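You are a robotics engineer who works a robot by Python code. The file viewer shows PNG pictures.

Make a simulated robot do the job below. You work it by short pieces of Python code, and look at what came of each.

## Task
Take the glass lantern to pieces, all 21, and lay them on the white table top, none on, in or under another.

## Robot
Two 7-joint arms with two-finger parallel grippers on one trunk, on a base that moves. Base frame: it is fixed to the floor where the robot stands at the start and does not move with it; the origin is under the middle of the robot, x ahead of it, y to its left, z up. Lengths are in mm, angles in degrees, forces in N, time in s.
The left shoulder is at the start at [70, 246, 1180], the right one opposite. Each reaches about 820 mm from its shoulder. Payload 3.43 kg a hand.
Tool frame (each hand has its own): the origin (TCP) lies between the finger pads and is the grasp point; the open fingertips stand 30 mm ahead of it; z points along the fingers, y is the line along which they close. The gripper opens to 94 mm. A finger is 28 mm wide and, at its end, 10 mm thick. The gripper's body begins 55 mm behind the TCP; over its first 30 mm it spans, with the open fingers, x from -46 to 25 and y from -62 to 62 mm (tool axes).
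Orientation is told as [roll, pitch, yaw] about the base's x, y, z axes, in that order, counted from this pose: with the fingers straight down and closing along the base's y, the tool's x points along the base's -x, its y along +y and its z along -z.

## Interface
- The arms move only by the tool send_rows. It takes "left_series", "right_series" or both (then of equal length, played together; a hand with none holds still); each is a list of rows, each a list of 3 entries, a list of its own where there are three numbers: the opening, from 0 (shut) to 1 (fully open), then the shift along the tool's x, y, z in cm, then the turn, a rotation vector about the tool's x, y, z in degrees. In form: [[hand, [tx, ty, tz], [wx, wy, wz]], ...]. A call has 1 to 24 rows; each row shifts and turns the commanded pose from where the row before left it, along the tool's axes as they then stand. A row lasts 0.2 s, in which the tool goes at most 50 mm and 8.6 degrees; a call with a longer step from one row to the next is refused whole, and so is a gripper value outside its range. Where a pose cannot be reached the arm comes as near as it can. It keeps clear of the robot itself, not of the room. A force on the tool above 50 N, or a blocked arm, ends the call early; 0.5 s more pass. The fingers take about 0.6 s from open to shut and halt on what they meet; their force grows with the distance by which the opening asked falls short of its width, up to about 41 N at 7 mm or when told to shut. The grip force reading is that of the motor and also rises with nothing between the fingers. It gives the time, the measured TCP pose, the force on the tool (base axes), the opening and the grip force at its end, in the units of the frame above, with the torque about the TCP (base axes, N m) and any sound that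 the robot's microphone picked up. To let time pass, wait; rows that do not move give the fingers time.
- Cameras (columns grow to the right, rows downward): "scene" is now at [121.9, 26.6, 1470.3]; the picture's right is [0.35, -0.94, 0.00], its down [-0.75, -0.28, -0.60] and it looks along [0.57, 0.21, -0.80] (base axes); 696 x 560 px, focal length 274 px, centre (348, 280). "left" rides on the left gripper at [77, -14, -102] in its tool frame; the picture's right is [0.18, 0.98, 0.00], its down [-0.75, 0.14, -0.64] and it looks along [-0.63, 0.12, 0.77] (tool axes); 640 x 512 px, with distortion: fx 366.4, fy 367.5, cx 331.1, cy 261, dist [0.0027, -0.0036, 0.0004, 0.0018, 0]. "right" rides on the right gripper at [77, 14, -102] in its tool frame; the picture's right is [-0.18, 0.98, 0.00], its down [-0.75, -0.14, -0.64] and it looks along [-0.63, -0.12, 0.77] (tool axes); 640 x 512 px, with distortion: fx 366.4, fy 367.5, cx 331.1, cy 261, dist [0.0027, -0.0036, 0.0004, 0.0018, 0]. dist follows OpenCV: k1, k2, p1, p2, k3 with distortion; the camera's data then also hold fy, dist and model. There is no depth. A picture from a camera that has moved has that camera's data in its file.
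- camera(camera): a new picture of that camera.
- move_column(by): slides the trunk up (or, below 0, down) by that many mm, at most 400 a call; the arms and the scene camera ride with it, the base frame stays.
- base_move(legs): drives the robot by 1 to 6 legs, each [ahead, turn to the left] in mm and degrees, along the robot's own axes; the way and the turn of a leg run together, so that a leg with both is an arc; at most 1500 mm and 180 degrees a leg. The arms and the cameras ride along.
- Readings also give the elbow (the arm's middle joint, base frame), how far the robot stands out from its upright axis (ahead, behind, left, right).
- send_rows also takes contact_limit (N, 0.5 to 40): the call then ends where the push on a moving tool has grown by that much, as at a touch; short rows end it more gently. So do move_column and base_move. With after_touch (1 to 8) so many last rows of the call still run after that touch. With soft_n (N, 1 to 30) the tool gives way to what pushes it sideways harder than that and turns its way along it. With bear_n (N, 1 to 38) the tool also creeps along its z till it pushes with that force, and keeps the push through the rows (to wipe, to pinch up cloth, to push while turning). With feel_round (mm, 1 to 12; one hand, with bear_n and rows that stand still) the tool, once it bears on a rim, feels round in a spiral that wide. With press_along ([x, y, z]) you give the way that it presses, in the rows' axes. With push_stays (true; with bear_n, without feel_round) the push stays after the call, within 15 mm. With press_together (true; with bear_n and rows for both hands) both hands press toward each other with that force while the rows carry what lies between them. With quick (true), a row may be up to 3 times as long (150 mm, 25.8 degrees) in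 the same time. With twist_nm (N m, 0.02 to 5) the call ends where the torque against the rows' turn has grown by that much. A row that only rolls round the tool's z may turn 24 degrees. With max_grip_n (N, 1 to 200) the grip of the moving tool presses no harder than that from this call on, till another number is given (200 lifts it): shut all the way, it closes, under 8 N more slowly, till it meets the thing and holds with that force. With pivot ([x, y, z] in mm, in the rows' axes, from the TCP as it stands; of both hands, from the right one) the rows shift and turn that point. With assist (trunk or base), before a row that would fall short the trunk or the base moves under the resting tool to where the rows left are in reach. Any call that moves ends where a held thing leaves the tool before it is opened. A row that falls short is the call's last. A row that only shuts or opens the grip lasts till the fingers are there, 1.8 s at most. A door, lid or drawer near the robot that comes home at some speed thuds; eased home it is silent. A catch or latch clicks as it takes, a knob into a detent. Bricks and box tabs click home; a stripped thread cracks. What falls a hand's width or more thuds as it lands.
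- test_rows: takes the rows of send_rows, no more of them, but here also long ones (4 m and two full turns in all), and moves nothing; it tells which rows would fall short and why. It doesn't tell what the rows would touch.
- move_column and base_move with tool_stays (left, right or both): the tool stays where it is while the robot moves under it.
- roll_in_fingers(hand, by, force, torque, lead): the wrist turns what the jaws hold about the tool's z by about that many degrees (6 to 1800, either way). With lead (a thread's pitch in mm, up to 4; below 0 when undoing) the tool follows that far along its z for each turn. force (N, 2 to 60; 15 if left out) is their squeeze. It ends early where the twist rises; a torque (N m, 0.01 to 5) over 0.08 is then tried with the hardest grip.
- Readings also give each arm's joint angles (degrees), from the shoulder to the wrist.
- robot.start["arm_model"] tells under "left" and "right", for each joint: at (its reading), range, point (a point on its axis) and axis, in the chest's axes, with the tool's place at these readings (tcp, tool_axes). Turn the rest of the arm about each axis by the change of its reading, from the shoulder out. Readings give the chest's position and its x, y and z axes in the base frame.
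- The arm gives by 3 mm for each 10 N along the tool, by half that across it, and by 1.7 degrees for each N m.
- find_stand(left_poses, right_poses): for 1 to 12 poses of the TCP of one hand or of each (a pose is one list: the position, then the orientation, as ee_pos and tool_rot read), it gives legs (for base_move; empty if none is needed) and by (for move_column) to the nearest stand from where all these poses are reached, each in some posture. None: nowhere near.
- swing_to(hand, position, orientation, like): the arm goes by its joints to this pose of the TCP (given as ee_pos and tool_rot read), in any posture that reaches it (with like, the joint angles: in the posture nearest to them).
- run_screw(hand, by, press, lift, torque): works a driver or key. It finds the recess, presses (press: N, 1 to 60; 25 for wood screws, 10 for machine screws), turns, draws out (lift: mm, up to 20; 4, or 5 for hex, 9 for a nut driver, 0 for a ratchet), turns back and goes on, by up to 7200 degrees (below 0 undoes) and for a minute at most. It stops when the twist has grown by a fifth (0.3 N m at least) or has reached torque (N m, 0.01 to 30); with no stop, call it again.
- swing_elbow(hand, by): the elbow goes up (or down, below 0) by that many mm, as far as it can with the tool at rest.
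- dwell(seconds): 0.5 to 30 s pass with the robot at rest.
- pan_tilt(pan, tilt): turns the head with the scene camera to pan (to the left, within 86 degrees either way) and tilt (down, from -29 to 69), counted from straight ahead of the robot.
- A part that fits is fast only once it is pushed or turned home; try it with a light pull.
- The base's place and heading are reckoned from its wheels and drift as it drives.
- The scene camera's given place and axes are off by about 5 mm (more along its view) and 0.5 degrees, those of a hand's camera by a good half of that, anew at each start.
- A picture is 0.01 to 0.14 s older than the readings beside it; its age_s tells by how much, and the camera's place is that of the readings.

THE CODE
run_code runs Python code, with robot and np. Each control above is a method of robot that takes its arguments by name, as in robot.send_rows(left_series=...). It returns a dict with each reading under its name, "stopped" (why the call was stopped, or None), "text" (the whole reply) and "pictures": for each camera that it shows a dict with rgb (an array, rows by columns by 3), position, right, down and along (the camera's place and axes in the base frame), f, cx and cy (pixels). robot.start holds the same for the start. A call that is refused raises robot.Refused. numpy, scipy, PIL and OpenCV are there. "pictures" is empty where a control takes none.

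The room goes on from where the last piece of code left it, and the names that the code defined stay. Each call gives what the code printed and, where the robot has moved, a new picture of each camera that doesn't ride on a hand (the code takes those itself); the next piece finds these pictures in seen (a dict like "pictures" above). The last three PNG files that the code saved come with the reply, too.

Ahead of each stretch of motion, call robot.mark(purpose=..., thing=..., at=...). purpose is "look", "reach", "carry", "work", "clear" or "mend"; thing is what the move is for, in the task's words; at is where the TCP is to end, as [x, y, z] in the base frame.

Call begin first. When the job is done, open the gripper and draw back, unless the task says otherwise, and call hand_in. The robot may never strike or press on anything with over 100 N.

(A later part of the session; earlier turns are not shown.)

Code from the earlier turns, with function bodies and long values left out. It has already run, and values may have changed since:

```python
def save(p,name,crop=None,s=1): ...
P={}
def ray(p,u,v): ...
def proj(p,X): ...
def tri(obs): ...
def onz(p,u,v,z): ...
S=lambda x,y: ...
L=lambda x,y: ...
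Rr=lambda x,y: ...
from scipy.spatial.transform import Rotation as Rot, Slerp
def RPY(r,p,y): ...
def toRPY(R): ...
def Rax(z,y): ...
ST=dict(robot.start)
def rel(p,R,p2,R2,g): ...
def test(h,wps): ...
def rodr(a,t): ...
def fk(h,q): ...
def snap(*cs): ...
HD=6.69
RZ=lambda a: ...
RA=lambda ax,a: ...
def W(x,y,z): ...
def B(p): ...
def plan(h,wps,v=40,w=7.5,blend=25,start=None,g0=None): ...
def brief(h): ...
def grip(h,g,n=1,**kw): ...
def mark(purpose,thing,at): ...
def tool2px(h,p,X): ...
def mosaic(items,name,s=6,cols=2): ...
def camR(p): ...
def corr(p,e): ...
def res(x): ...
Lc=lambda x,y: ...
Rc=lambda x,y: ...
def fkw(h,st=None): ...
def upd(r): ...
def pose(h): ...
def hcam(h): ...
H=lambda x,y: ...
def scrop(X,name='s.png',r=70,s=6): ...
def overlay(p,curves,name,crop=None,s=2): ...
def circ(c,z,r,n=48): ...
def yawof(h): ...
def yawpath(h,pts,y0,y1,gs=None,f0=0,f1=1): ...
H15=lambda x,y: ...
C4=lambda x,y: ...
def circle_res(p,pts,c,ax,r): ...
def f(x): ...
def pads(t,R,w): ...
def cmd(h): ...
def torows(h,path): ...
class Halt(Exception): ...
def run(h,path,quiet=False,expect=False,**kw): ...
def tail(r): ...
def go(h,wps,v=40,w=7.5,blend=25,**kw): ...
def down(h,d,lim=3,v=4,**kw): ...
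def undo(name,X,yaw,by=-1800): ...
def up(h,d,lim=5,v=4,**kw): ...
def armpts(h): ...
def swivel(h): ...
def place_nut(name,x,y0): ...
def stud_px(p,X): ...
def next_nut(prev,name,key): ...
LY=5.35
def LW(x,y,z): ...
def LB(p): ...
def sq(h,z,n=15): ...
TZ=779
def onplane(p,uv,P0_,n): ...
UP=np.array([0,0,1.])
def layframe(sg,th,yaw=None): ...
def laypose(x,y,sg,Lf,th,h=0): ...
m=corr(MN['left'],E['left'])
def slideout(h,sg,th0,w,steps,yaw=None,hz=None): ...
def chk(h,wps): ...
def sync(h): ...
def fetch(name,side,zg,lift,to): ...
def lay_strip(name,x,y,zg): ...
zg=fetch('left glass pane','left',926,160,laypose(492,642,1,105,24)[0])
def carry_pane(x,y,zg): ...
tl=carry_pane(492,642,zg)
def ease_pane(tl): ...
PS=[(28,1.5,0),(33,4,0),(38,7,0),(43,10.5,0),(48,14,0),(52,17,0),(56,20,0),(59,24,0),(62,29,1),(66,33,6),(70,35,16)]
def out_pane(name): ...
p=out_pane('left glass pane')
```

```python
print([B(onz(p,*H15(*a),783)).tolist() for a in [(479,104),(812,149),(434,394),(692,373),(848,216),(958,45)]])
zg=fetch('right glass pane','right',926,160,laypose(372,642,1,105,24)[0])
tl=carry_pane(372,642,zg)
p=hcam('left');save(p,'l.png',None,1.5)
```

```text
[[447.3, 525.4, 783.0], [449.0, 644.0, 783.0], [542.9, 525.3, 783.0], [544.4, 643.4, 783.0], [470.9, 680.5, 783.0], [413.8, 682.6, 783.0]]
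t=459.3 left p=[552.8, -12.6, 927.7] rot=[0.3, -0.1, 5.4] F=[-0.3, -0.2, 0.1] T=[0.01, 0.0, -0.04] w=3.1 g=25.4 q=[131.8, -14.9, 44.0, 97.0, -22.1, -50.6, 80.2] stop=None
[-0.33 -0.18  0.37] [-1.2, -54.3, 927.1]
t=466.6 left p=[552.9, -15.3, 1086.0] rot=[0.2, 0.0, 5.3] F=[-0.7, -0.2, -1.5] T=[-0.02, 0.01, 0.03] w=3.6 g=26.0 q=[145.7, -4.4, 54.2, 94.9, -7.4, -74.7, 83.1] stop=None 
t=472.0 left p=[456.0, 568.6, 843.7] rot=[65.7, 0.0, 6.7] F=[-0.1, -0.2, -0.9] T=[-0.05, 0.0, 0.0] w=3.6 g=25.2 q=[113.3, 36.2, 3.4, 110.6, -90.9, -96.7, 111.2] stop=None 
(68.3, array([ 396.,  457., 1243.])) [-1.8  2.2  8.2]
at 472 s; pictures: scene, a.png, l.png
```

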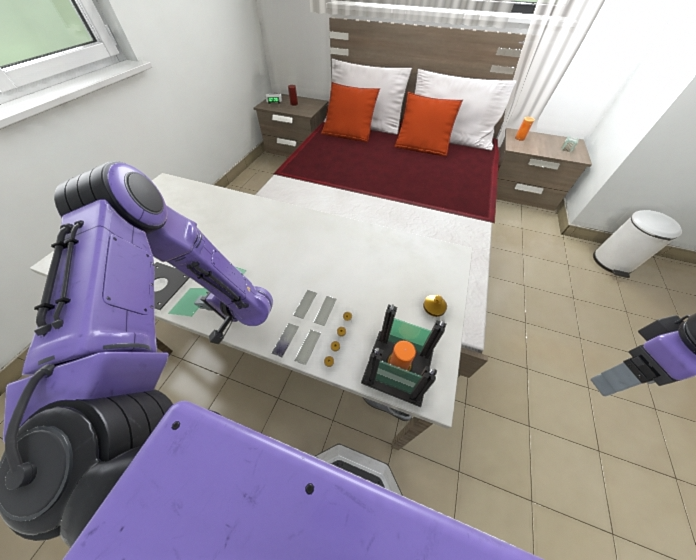

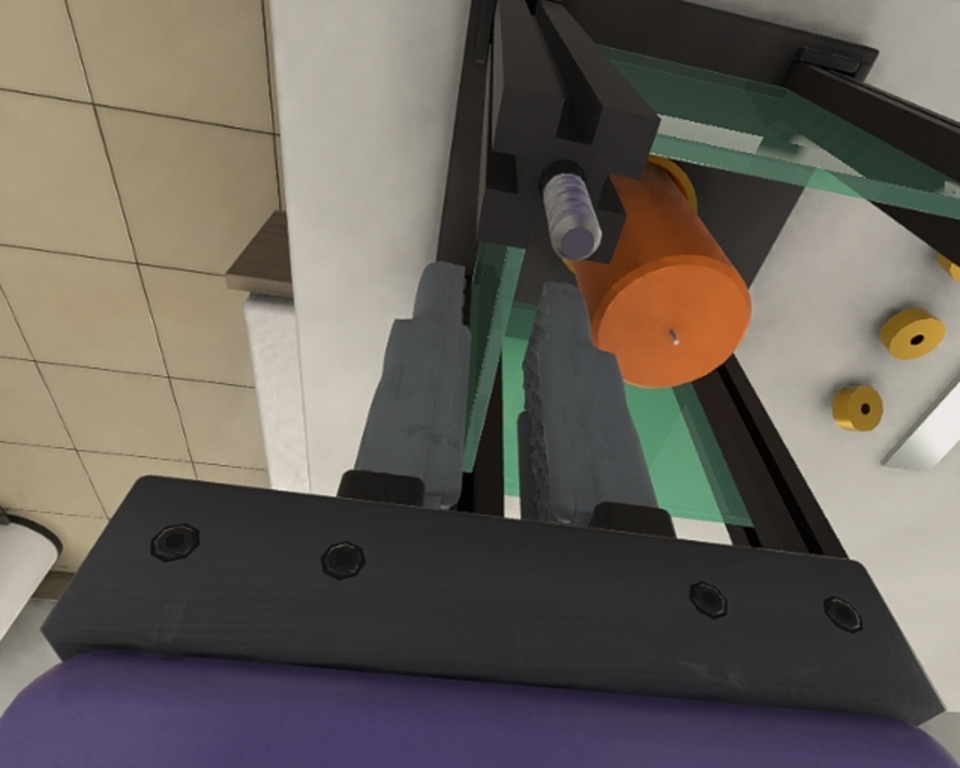

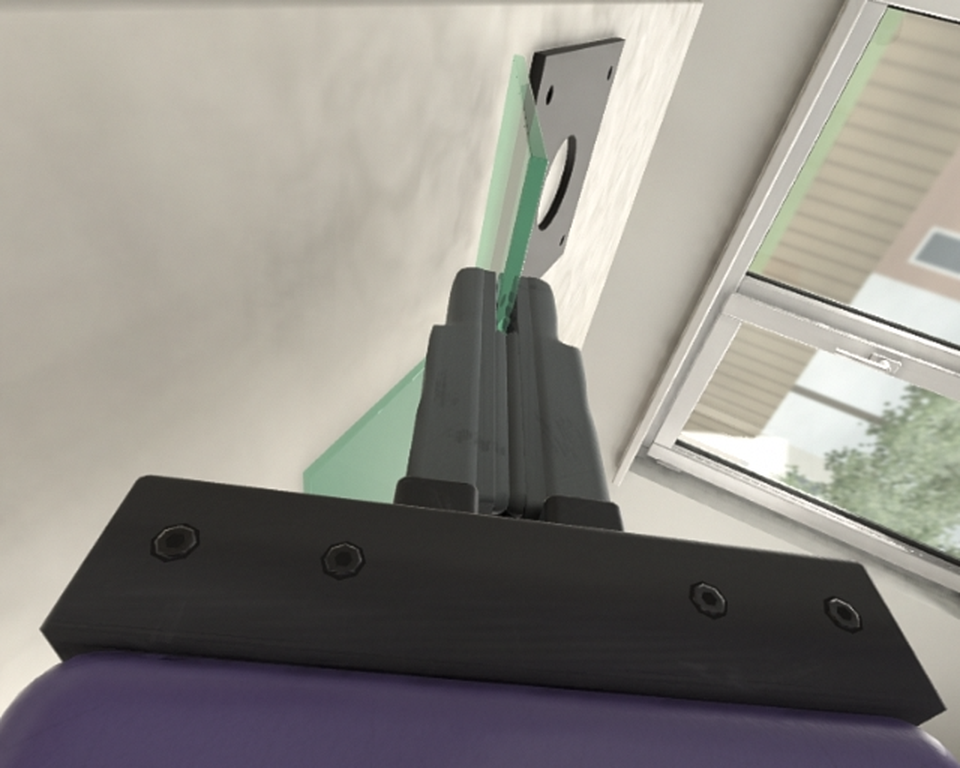

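```python
ease_pane(tl)
p=out_pane('right glass pane');save(p,'b.png',None,1.5)
zg=fetch('far glass pane','far',926,160,laypose(494,490,1,105,24)[0])
tl=carry_pane(494,490,zg)
p=hcam('left');save(p,'l.png',None,1.5)
```

```text
t=474.1 left p=[457.0, 565.7, 834.6] rot=[66.1, 0.0, 6.6] F=[0.1, 0.6, -2.1] T=[-0.05, -0.01, 0.0] w=3.6 g=25.2 q=[111.0, 35.0, 4.2, 109.1, -90.4, -96.4, 112.0] stop=stopped in row 7 (left hand): the force on the tool changed by as much as was asked; the commanded pose now lies on the row's line, as far along as the tool got 
[-0.3 -0.3 -1.1]
lower by 9.3
t=476.3 left p=[456.9, 565.9, 824.7] rot=[66.1, 0.0, 6.7] F=[-0.5, -0.6, -0.3] T=[-0.02, -0.01, 0.0] w=50.4 g=0.8 q=[108.9, 34.4, 4.8, 107.6, -90.5, -95.8, 112.4] stop=None 
finger corner height 2.2
every row is in reach
t=479.2 left p=[455.4, 566.5, 836.7] rot=[19.8, 0.0, 6.8] F=[-0.3, -0.7, -1.0] T=[-0.01, 0.03, 0.0] w=50.3 g=0.0 q=[150.7, 64.8, -13.7, 112.1, -89.4, -59.9, 55.0] stop=None 
t=487.0 left p=[603.1, 46.7, 926.3] rot=[-0.2, 0.1, -84.7] F=[0.3, -0.5, -1.0] T=[0.0, 0.04, -0.04] w=3.6 g=25.4 q=[116.2, 4.9, 52.2, 93.9, -42.7, -66.6, -2.3] stop=None
[-0.02  0.11  0.01] [55.4, 0.3, 926.4]
t=494.4 left p=[604.7, 47.0, 1086.7] rot=[-0.2, 0.1, -84.7] F=[0.3, 0.8, -2.2] T=[-0.03, 0.01, -0.01] w=3.5 g=25.2 q=[131.2, 9.7, 60.6, 91.9, -22.5, -86.7, -1.5] stop=None 
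t=499.1 left p=[597.1, 429.1, 844.7] rot=[65.7, -0.1, 6.7] F=[-0.2, 0.3, -0.6] T=[-0.03, -0.01, -0.02] w=3.5 g=25.2 q=[106.2, -11.3, -2.1, 86.4, -47.6, -77.9, 89.9] stop=None 
(84.0, array([ 476.,  239., 1227.])) [ 1.  -1.   9.3]
at 499 s; pictures: scene, b.png, a.png, l.png
```

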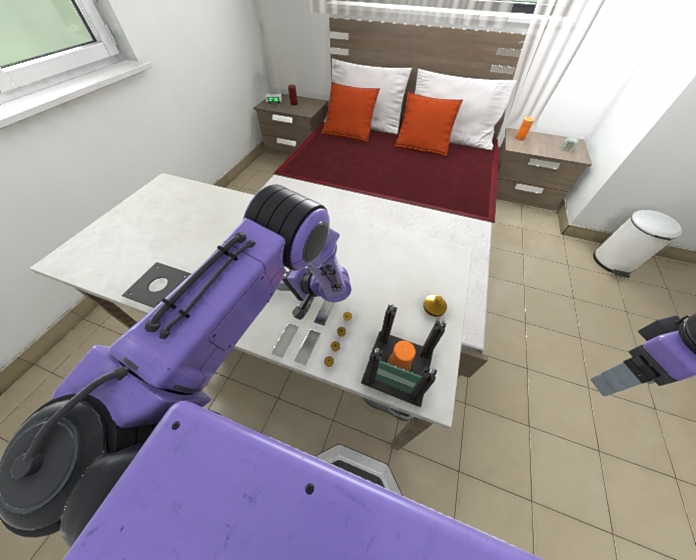

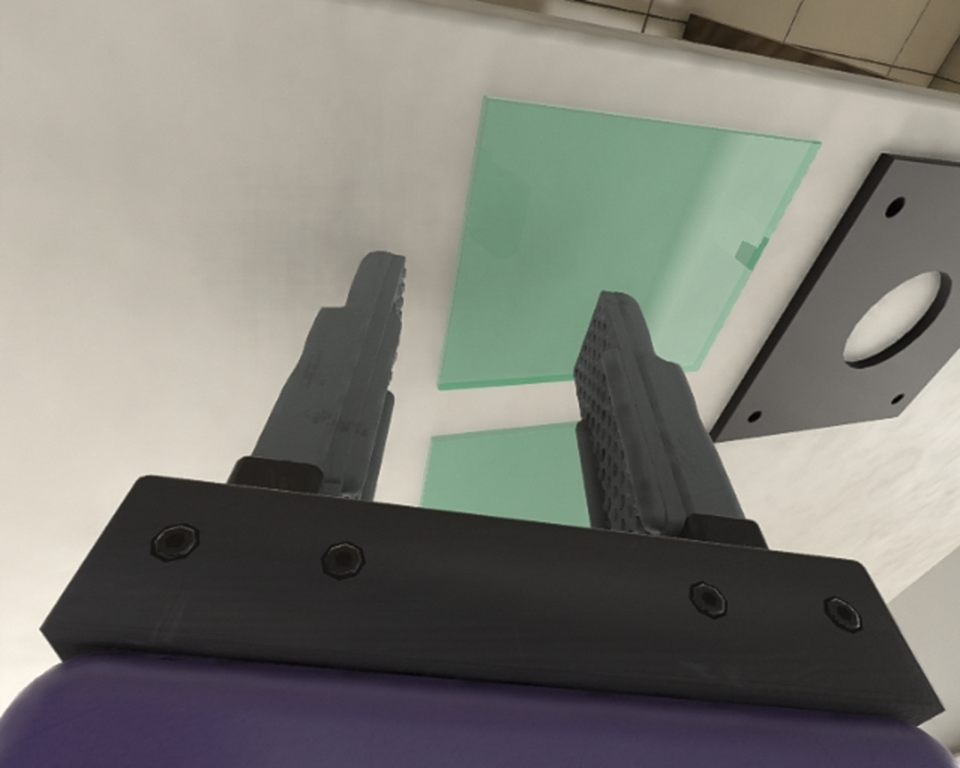

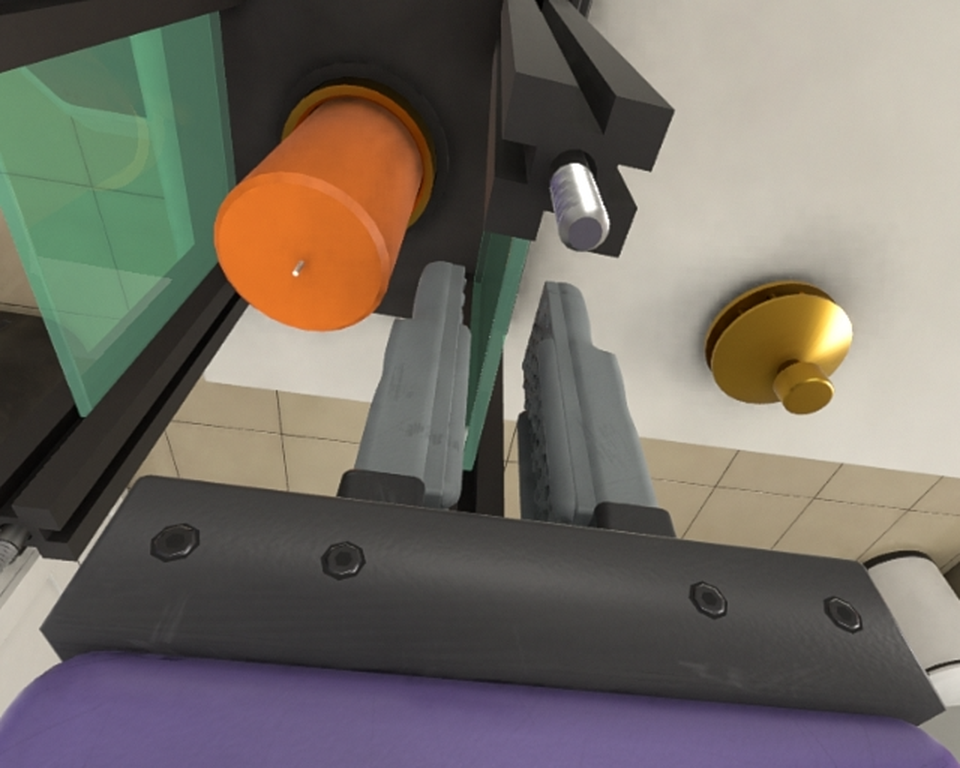

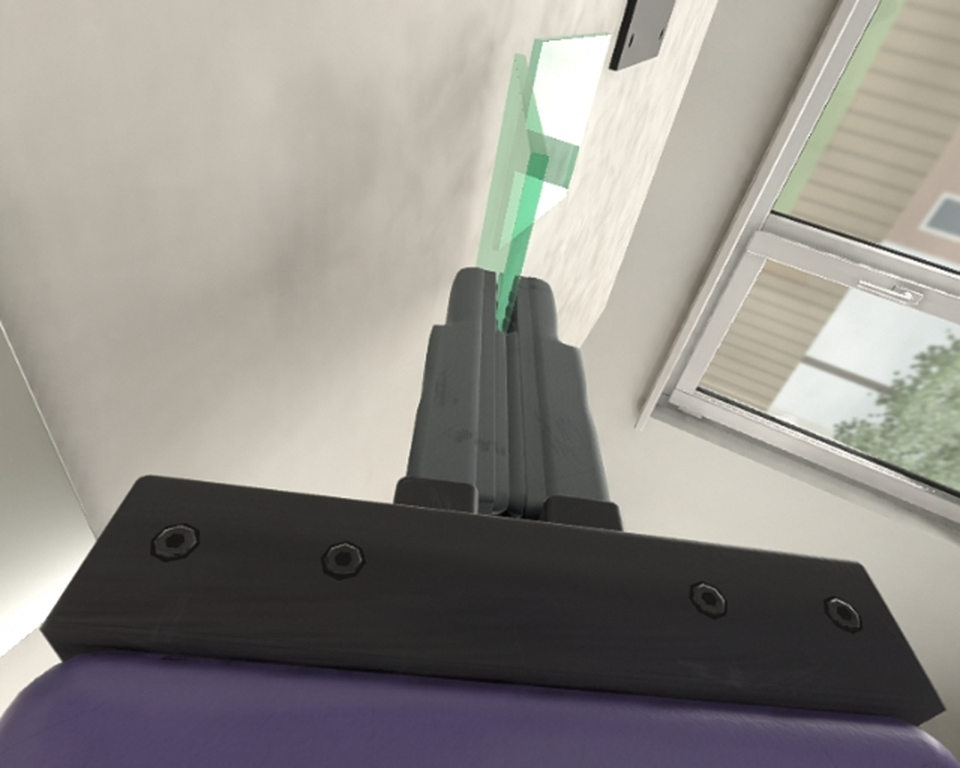

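```python
ease_pane(tl)
p=out_pane('far glass pane');save(p,'b.png',None,1.5)
zg=fetch('near glass pane','near',926,160,laypose(372,490,1,105,24)[0])
P13=dict(P['left'])
tl=carry_pane(372,490,zg)
p=hcam('left');save(p,'l.png',None,1.5)
```

```text
t=501.3 left p=[595.8, 431.7, 836.3] rot=[65.7, -0.1, 6.7] F=[0.4, -0.2, -1.1] T=[-0.05, 0.02, 0.01] w=3.5 g=25.4 q=[104.8, -10.6, -1.9, 85.4, -48.5, -78.2, 90.6] stop=stopped in row 7 (left hand): the force on the tool changed by as much as was asked; the commanded pose now lies on the row's line, as far along as the tool got 
[0.2 1.  1.3]
lower by 11.4
t=503.7 left p=[594.7, 430.1, 824.7] rot=[66.2, 0.3, 6.7] F=[-0.1, 0.3, -0.1] T=[-0.01, 0.02, 0.0] w=49.6 g=0.0 q=[102.3, -11.0, -2.5, 83.2, -48.0, -78.5, 90.8] stop=None 
finger corner height 2.0
every row is in reach
t=506.5 left p=[595.1, 429.6, 835.9] rot=[20.0, -0.2, 6.4] F=[-0.1, -0.1, 0.0] T=[0.01, -0.01, 0.02] w=49.6 g=0.1 q=[122.1, 22.9, 8.7, 98.3, -58.3, -47.9, 58.9] stop=None 
t=514.0 left p=[494.2, 35.1, 925.7] rot=[-0.2, 0.0, -84.8] F=[-0.5, 0.4, 0.2] T=[0.02, 0.0, 0.03] w=3.3 g=25.6 q=[126.8, 2.8, 51.6, 115.6, -48.0, -54.6, 11.4] stop=None
[ 0.01 -0.05  0.02] [-54.1, -0.6, 925.6]
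t=521.4 left p=[494.8, 34.6, 1085.2] rot=[-0.2, 0.0, -84.8] F=[0.5, 0.0, -1.4] T=[0.05, -0.01, 0.02] w=3.2 g=25.7 q=[141.5, 13.5, 63.8, 113.6, -22.2, -78.1, 8.3] stop=None 
t=526.3 left p=[474.9, 414.9, 845.1] rot=[66.2, -0.1, 6.9] F=[-0.1, -0.2, -0.6] T=[-0.06, 0.0, 0.02] w=3.2 g=25.2 q=[109.6, 8.1, 13.5, 112.6, -63.1, -97.9, 121.5] stop=None 
(69.8, array([ 465.,  328., 1245.])) [-0.2 -2.   9.9]
at 526 s; pictures: scene, b.png, a.png, l.png
```

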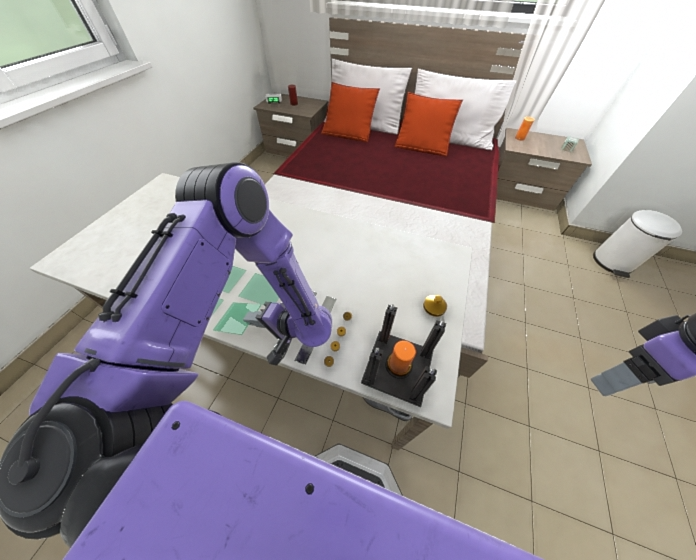

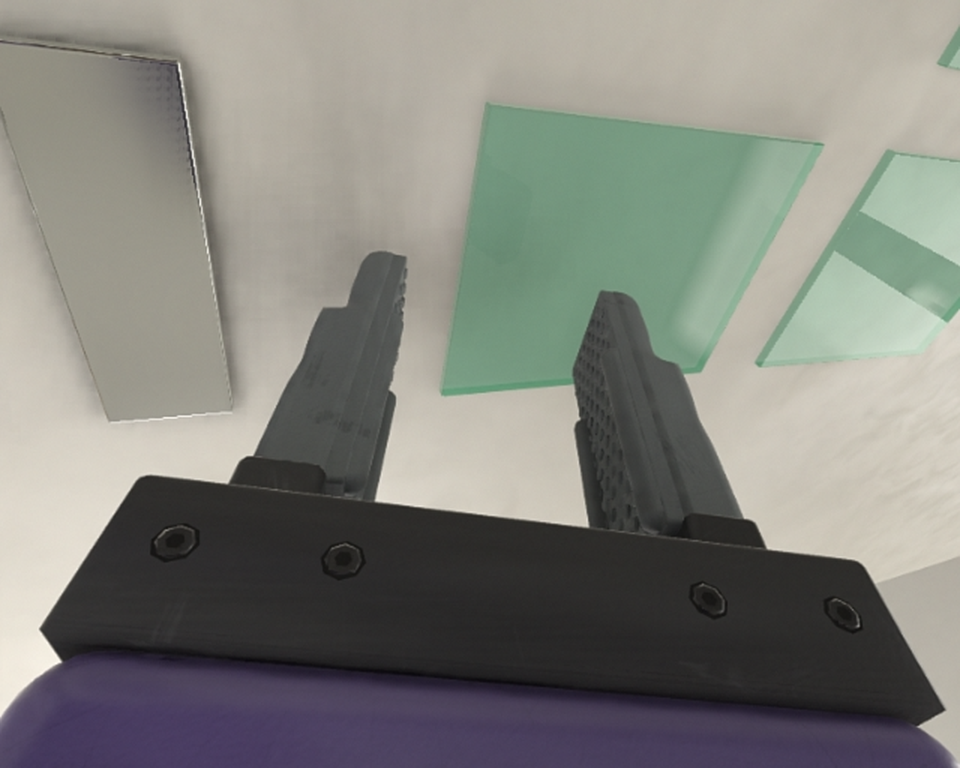

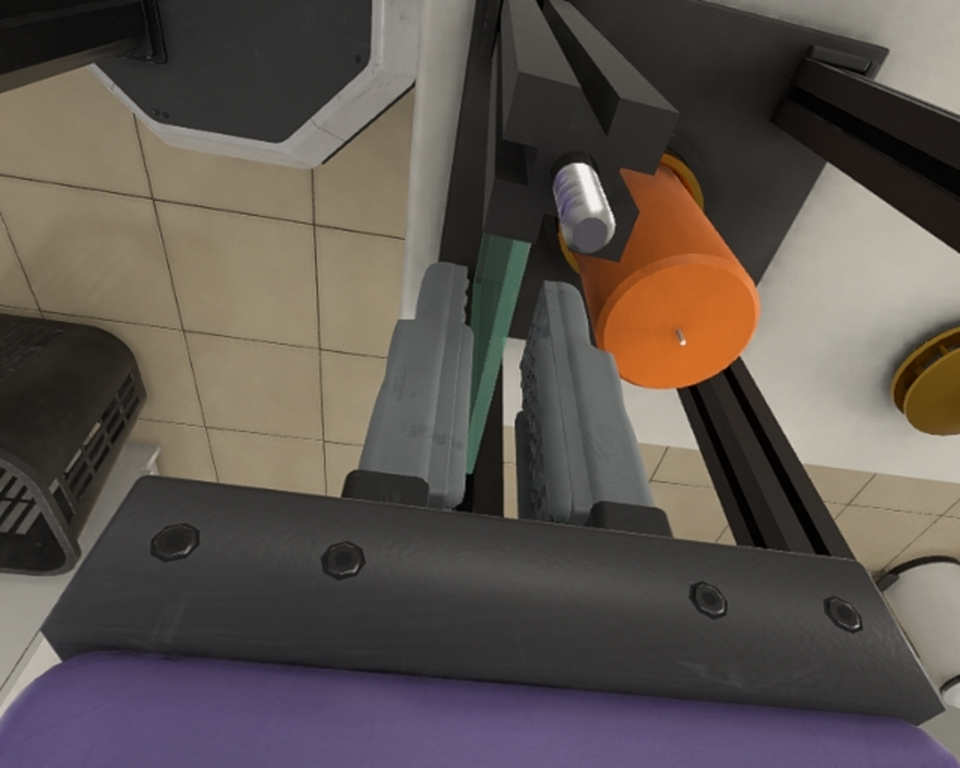

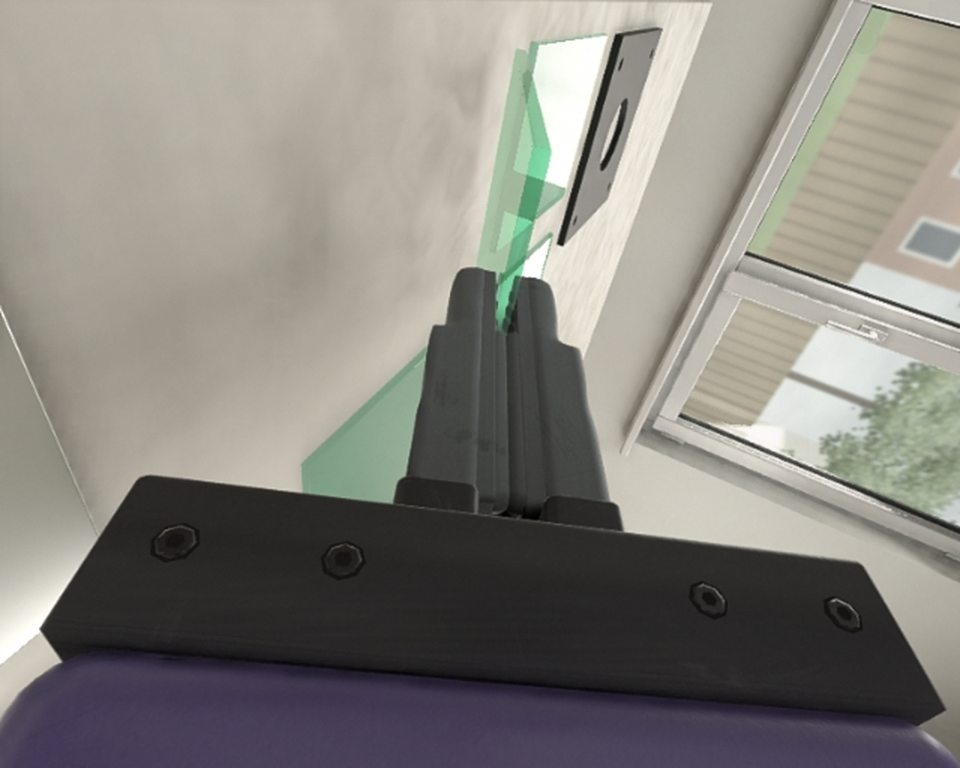

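```python
ease_pane(tl)
p=out_pane('near glass pane')
scrop([580,60,860],r=70,s=6)
p=hcam('right');save(p,'r.png',None,1.5)
```

```text
t=528.0 left p=[474.5, 415.5, 833.8] rot=[66.3, -0.1, 6.8] F=[0.3, 0.4, 0.4] T=[0.09, 0.05, -0.04] w=3.2 g=25.7 q=[107.2, 8.3, 13.7, 110.7, -63.7, -98.5, 122.2] stop=None 
[ 0.1 -1.3 -1.2]
lower by 7.5
t=530.4 left p=[473.8, 416.0, 825.6] rot=[65.9, 0.0, 6.5] F=[0.9, -0.2, 0.0] T=[-0.01, 0.06, 0.0] w=50.2 g=0.5 q=[105.9, 8.2, 13.4, 110.0, -64.9, -97.5, 122.4] stop=None 
finger corner height 2.2
every row is in reach
t=533.1 left p=[474.9, 416.5, 837.7] rot=[20.1, -0.2, 6.6] F=[0.1, -0.5, 0.5] T=[-0.04, -0.01, 0.0] w=49.6 g=0.0 q=[129.5, 51.2, 11.7, 124.5, -87.8, -67.8, 85.0] stop=None
at 533 s; pictures: scene, l.png, s.png, r.png
```

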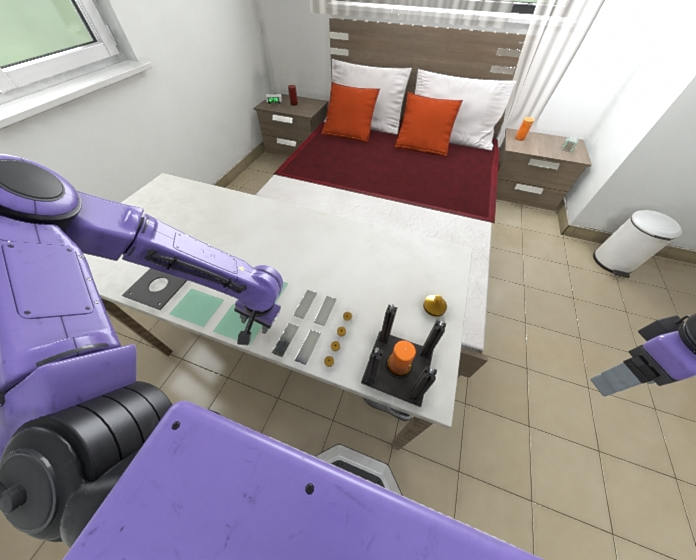

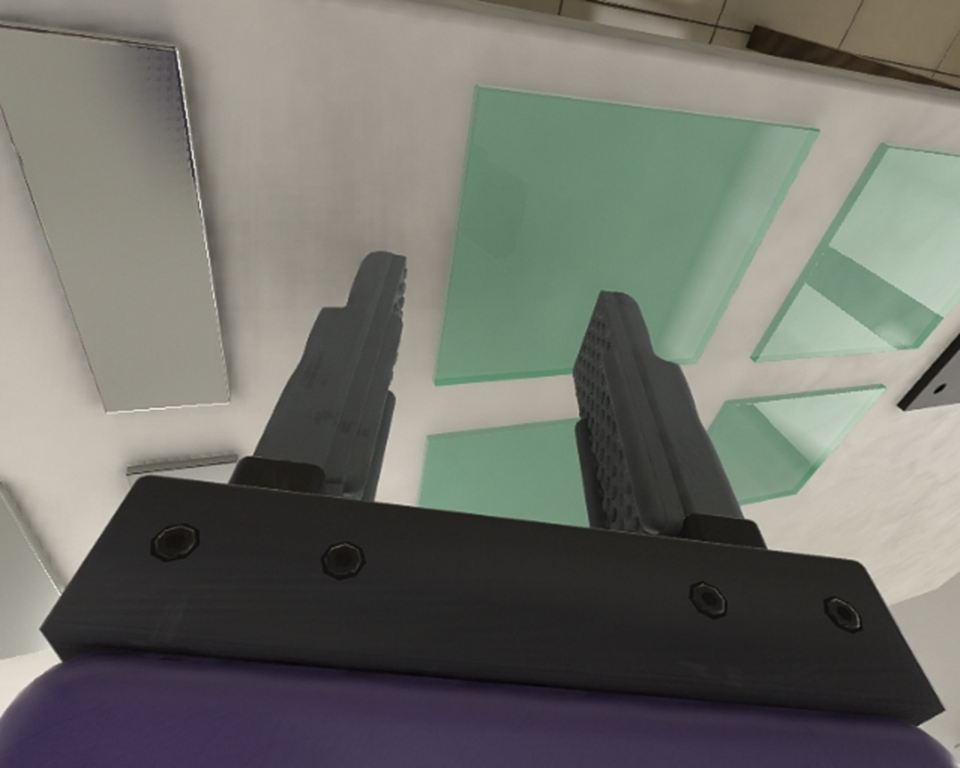

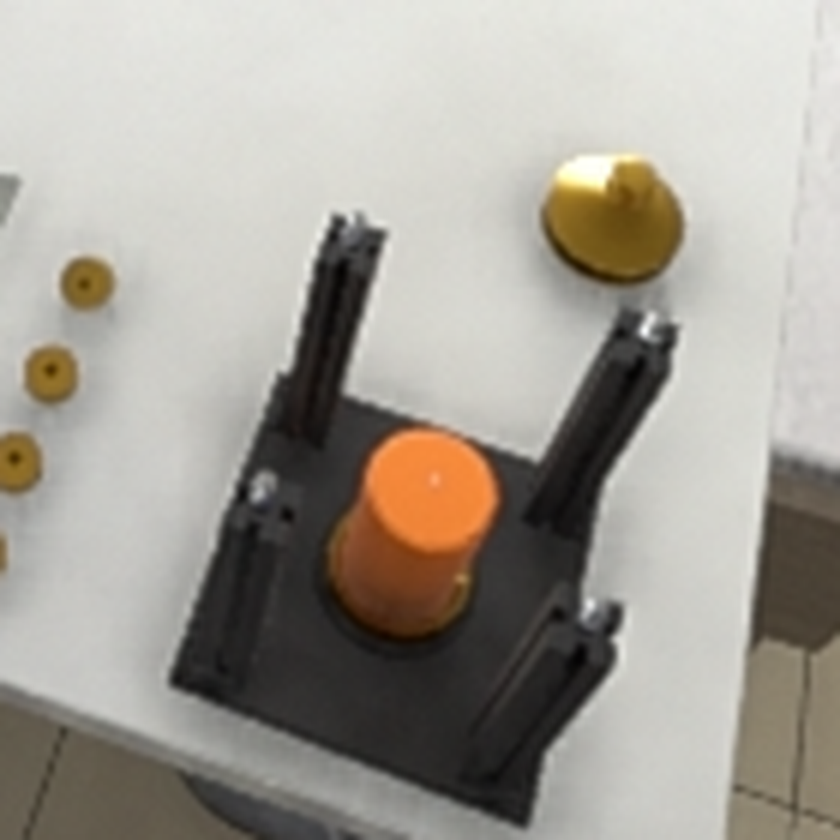

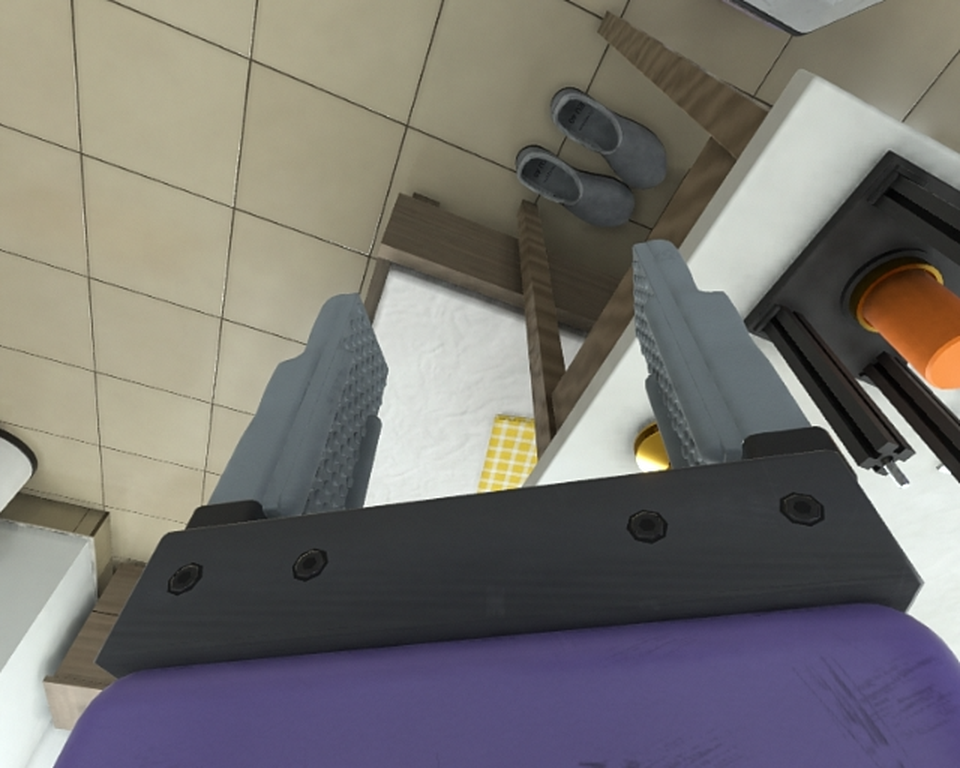

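```python
AL=20
Rp=RZ(LY)@RA([1,0,0],-(90-AL))@RPY(0,0,90);print(Rp.round(2))
Rq=RZ(HD)@RA([0,1,0],-AL)@RPY(0,0,0);print(Rq.round(2),(Rq@Rp.T@UP).round(2))
def postgrip(sx,sy): return LW(55*sx,55*sy-3.5,908)-30*Rp[:,2]
def postlay(y): return W(645,y,TZ+11-3.5)-30*Rq[:,2]
t,R=cmd('left')
for sx,sy,y in [(1,1,440),(-1,1,380),(1,-1,320),(-1,-1,260)]:
    g=postgrip(sx,sy)
    print(test('left',[(t+[0,0,40],R),(g-70*Rp[:,2],Rp),(g,Rp),(g+[0,0,60],Rp),(g+[0,0,190],Rp),(postlay(y)+[0,0,120],Rq),(postlay(y),Rq)]))
g=postgrip(1,1)
mark('reach','far left post',g)
wps=[(t+[0,0,45],R),(g-90*Rp[:,2]+[0,0,5],Rp,.45),(g-45*Rp[:,2],Rp,.45,25)]
chk('left',wps);go('left',wps,w=8.3)
p=hcam('left')
def postbox(sx,sy): return np.array([LW(55*sx+a,55*sy+b,z) for a in(-11,11) for b in(-11,11) for z in np.linspace(791,945,23)])
overlay(p,[postbox(1,1),postbox(1,-1),postbox(-1,-1),postbox(-1,1)],'l.png',None,2);P14=p
```

```text
[[ 0.03 -1.    0.09]
 [-0.34 -0.09 -0.94]
 [ 0.94 -0.   -0.34]]
[[-0.93 -0.12  0.34]
 [-0.11  0.99  0.04]
 [-0.34  0.   -0.94]] [-0.99 -0.12  0.  ]
every row is in reach
every row is in reach
every row is in reach
every row is in reach
t=537.5 left p=[592.7, 167.6, 932.2] rot=[-0.3, 69.9, 95.0] F=[0.5, -1.0, -0.4] T=[-0.01, -0.02, 0.01] w=43.8 g=0.1 q=[99.7, 54.2, 47.9, 103.7, 19.1, -47.3, 72.2] stop=None
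at 537 s; pictures: scene, l.png
```

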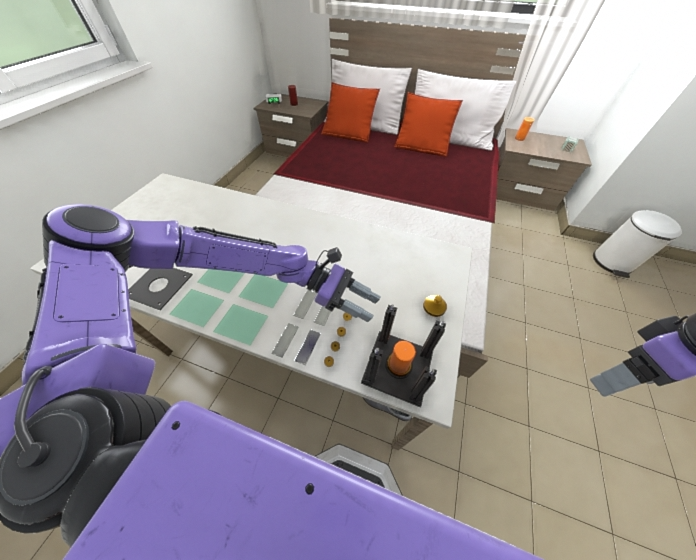

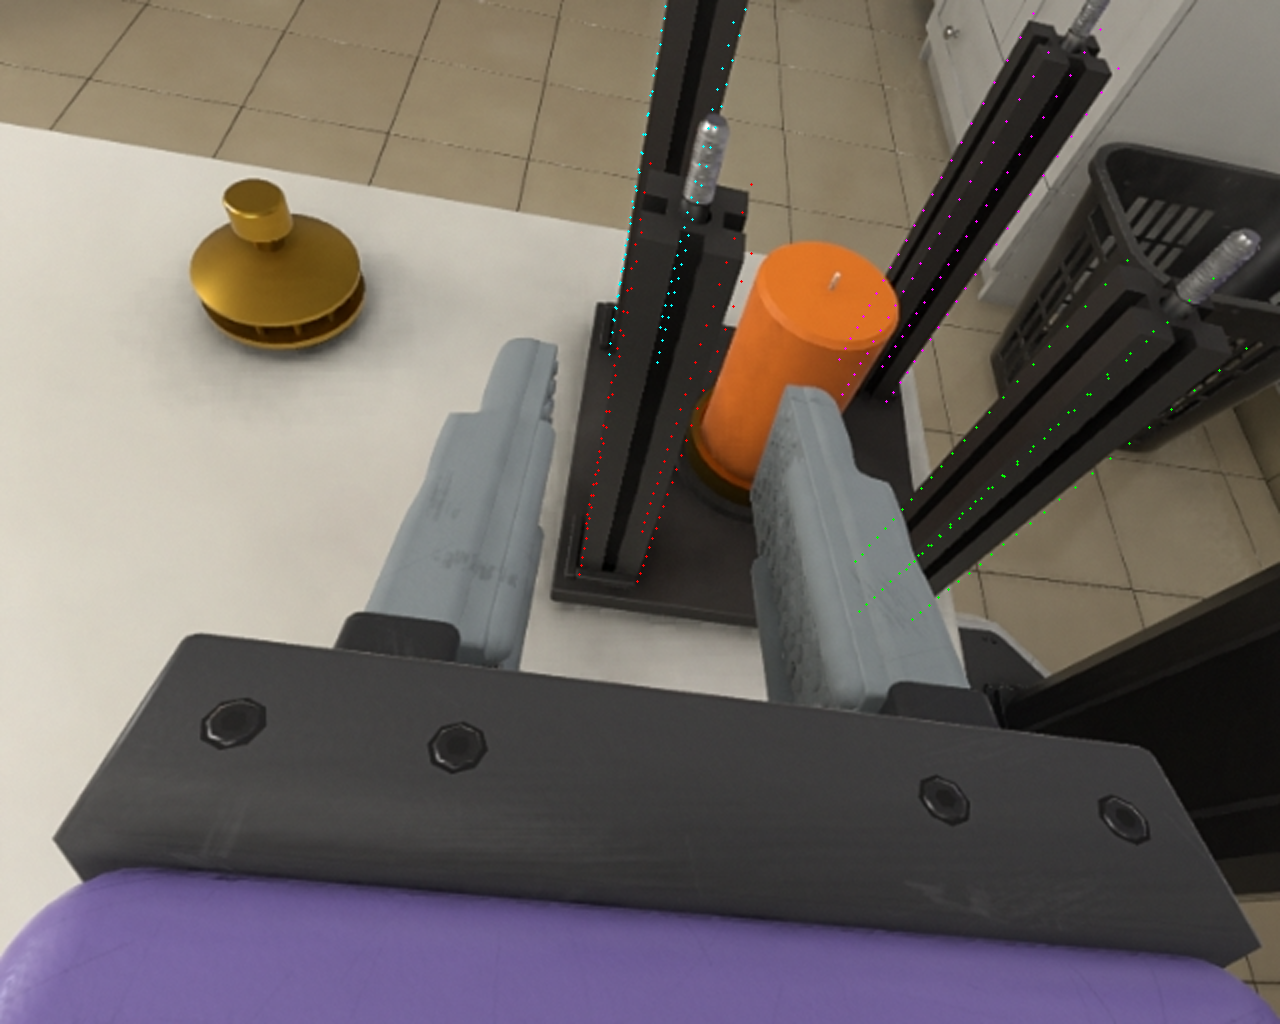

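```python
sync('left')
go('left',[(g,Rp)],v=10,contact_limit=4);print(LB(pose('left')[0]+30*Rp[:,2]).tolist())
grip('left',0,n=3,max_grip_n=30);print(ST['left_mean force'])
pa=hcam('left');save(pa,'a.png',None,1.5)
mark('carry','far left post',postlay(440))
t,R=cmd('left')
r=run('left',[(t+[0,0,z],R,0) for z in (1.5,3,4.5,6,7.5)],contact_limit=6,expect=True)
p=hcam('left');save(p,'l.png',None,1.5)
scrop([580,60,860],r=70,s=6)
```

```text
t=539.7 left p=[595.3, 126.0, 919.3] rot=[-0.3, 69.9, 95.0] F=[-1.0, -0.7, 0.1] T=[0.04, 0.03, 0.02] w=43.8 g=0.0 q=[95.4, 48.5, 50.8, 103.1, 20.8, -41.1, 67.9] stop=None 
[54.7, 51.9, 907.9]
t=541.2 left p=[595.4, 125.8, 919.2] rot=[-0.3, 69.8, 95.1] F=[2.0, 1.6, 0.6] T=[0.02, -0.02, 0.06] w=21.4 g=25.1 q=[95.4, 48.6, 50.8, 103.3, 20.8, -40.8, 67.8] stop=None
[0.61, 0.27, 0.18]
t=542.7 left p=[595.2, 125.1, 926.8] rot=[-0.2, 69.8, 95.1] F=[-0.9, -1.4, -1.6] T=[0.06, 0.01, -0.02] w=21.4 g=24.4 q=[96.8, 48.8, 50.4, 103.9, 20.7, -41.0, 68.9] stop=None
at 543 s; pictures: scene, a.png, l.png, s.png
```

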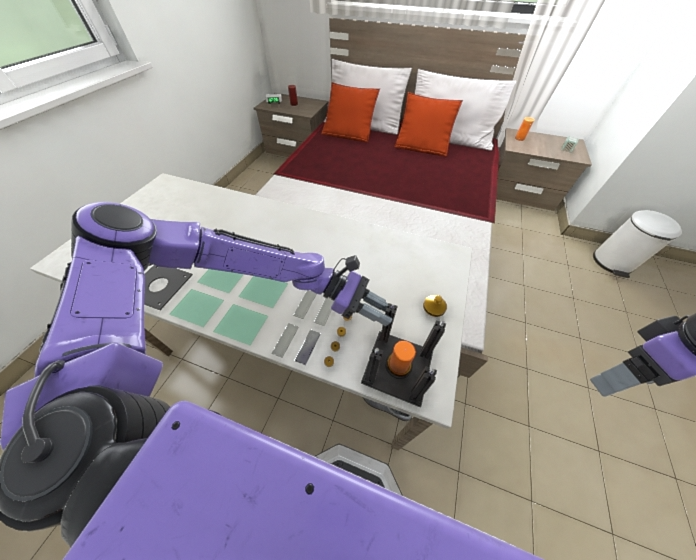

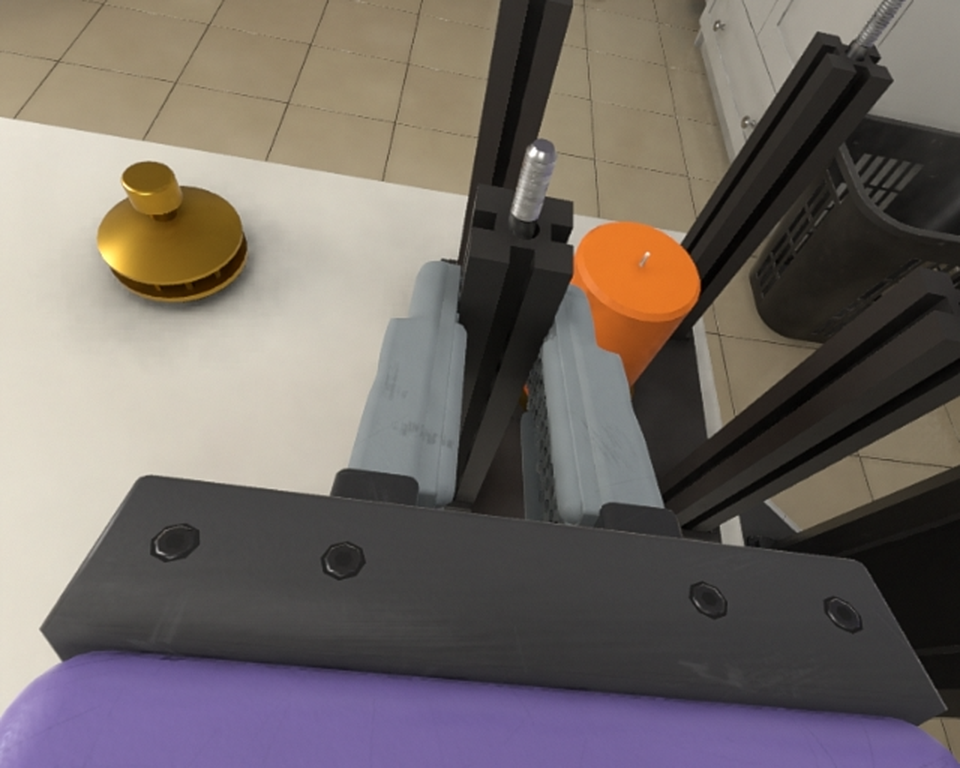

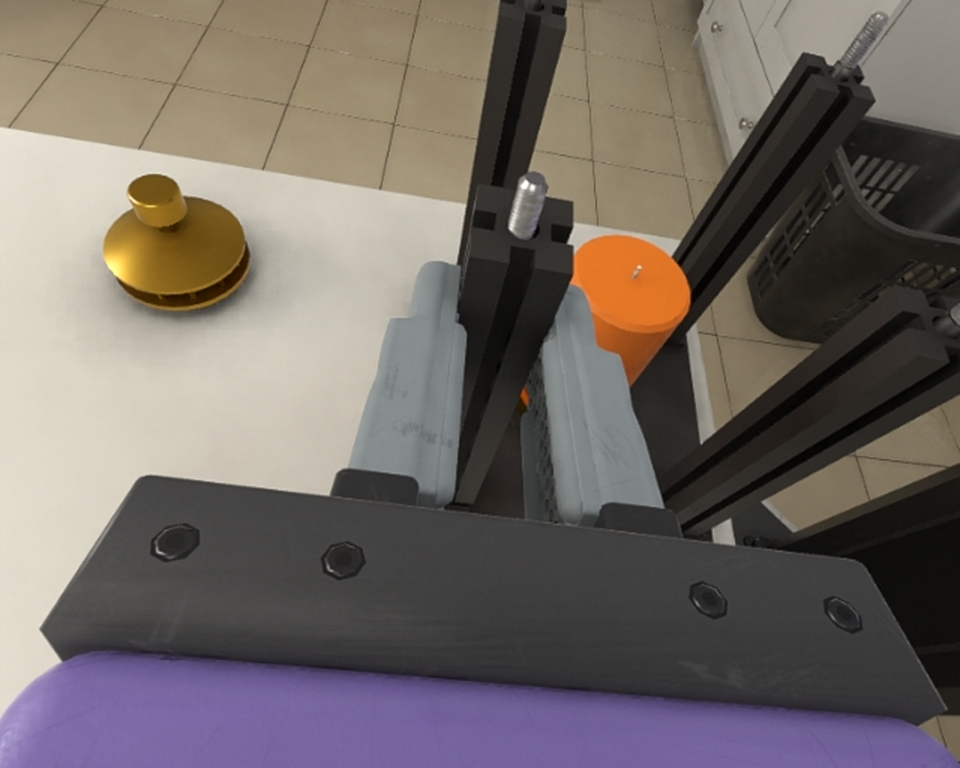

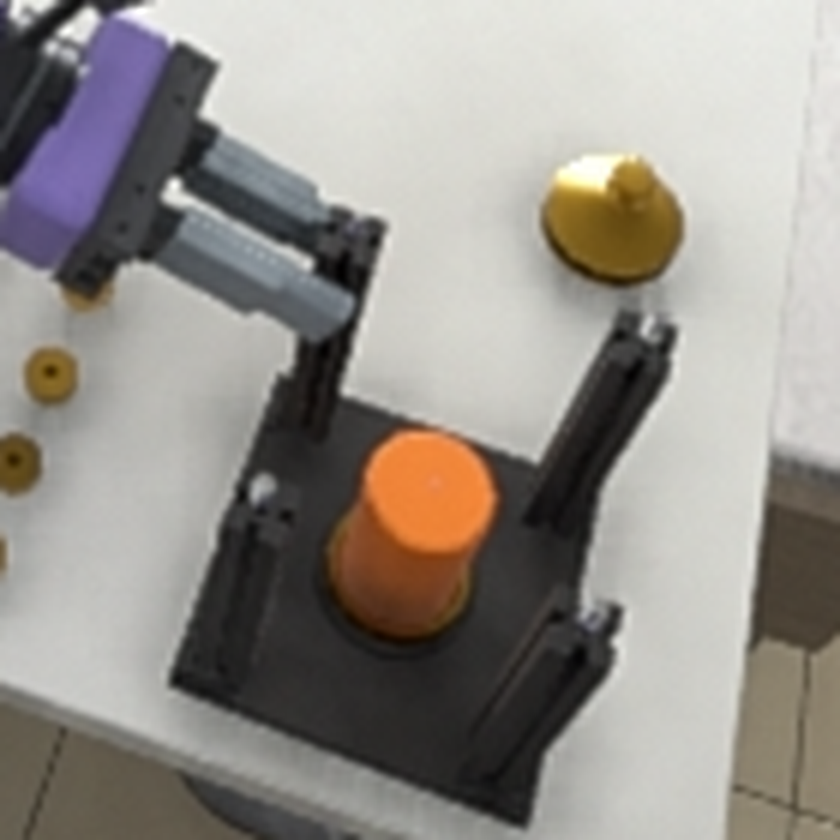

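```python
up('left',178,5,v=5);print(LB(pose('left')[0]+30*Rp[:,2]).tolist())
p=hcam('left');save(p,'l.png',None,1.5)
scrop([580,80,960],r=80,s=6)
```

```text
t=550.9 left p=[595.8, 126.2, 1103.4] rot=[-0.3, 69.8, 95.0] F=[-0.4, -0.5, -0.8] T=[0.03, -0.01, 0.02] w=21.4 g=24.7 q=[127.6, 53.0, 45.4, 113.9, 19.4, -45.6, 94.8] stop=None 
[55.6, 52.0, 1093.7]
at 551 s; pictures: scene, l.png, s.png
```

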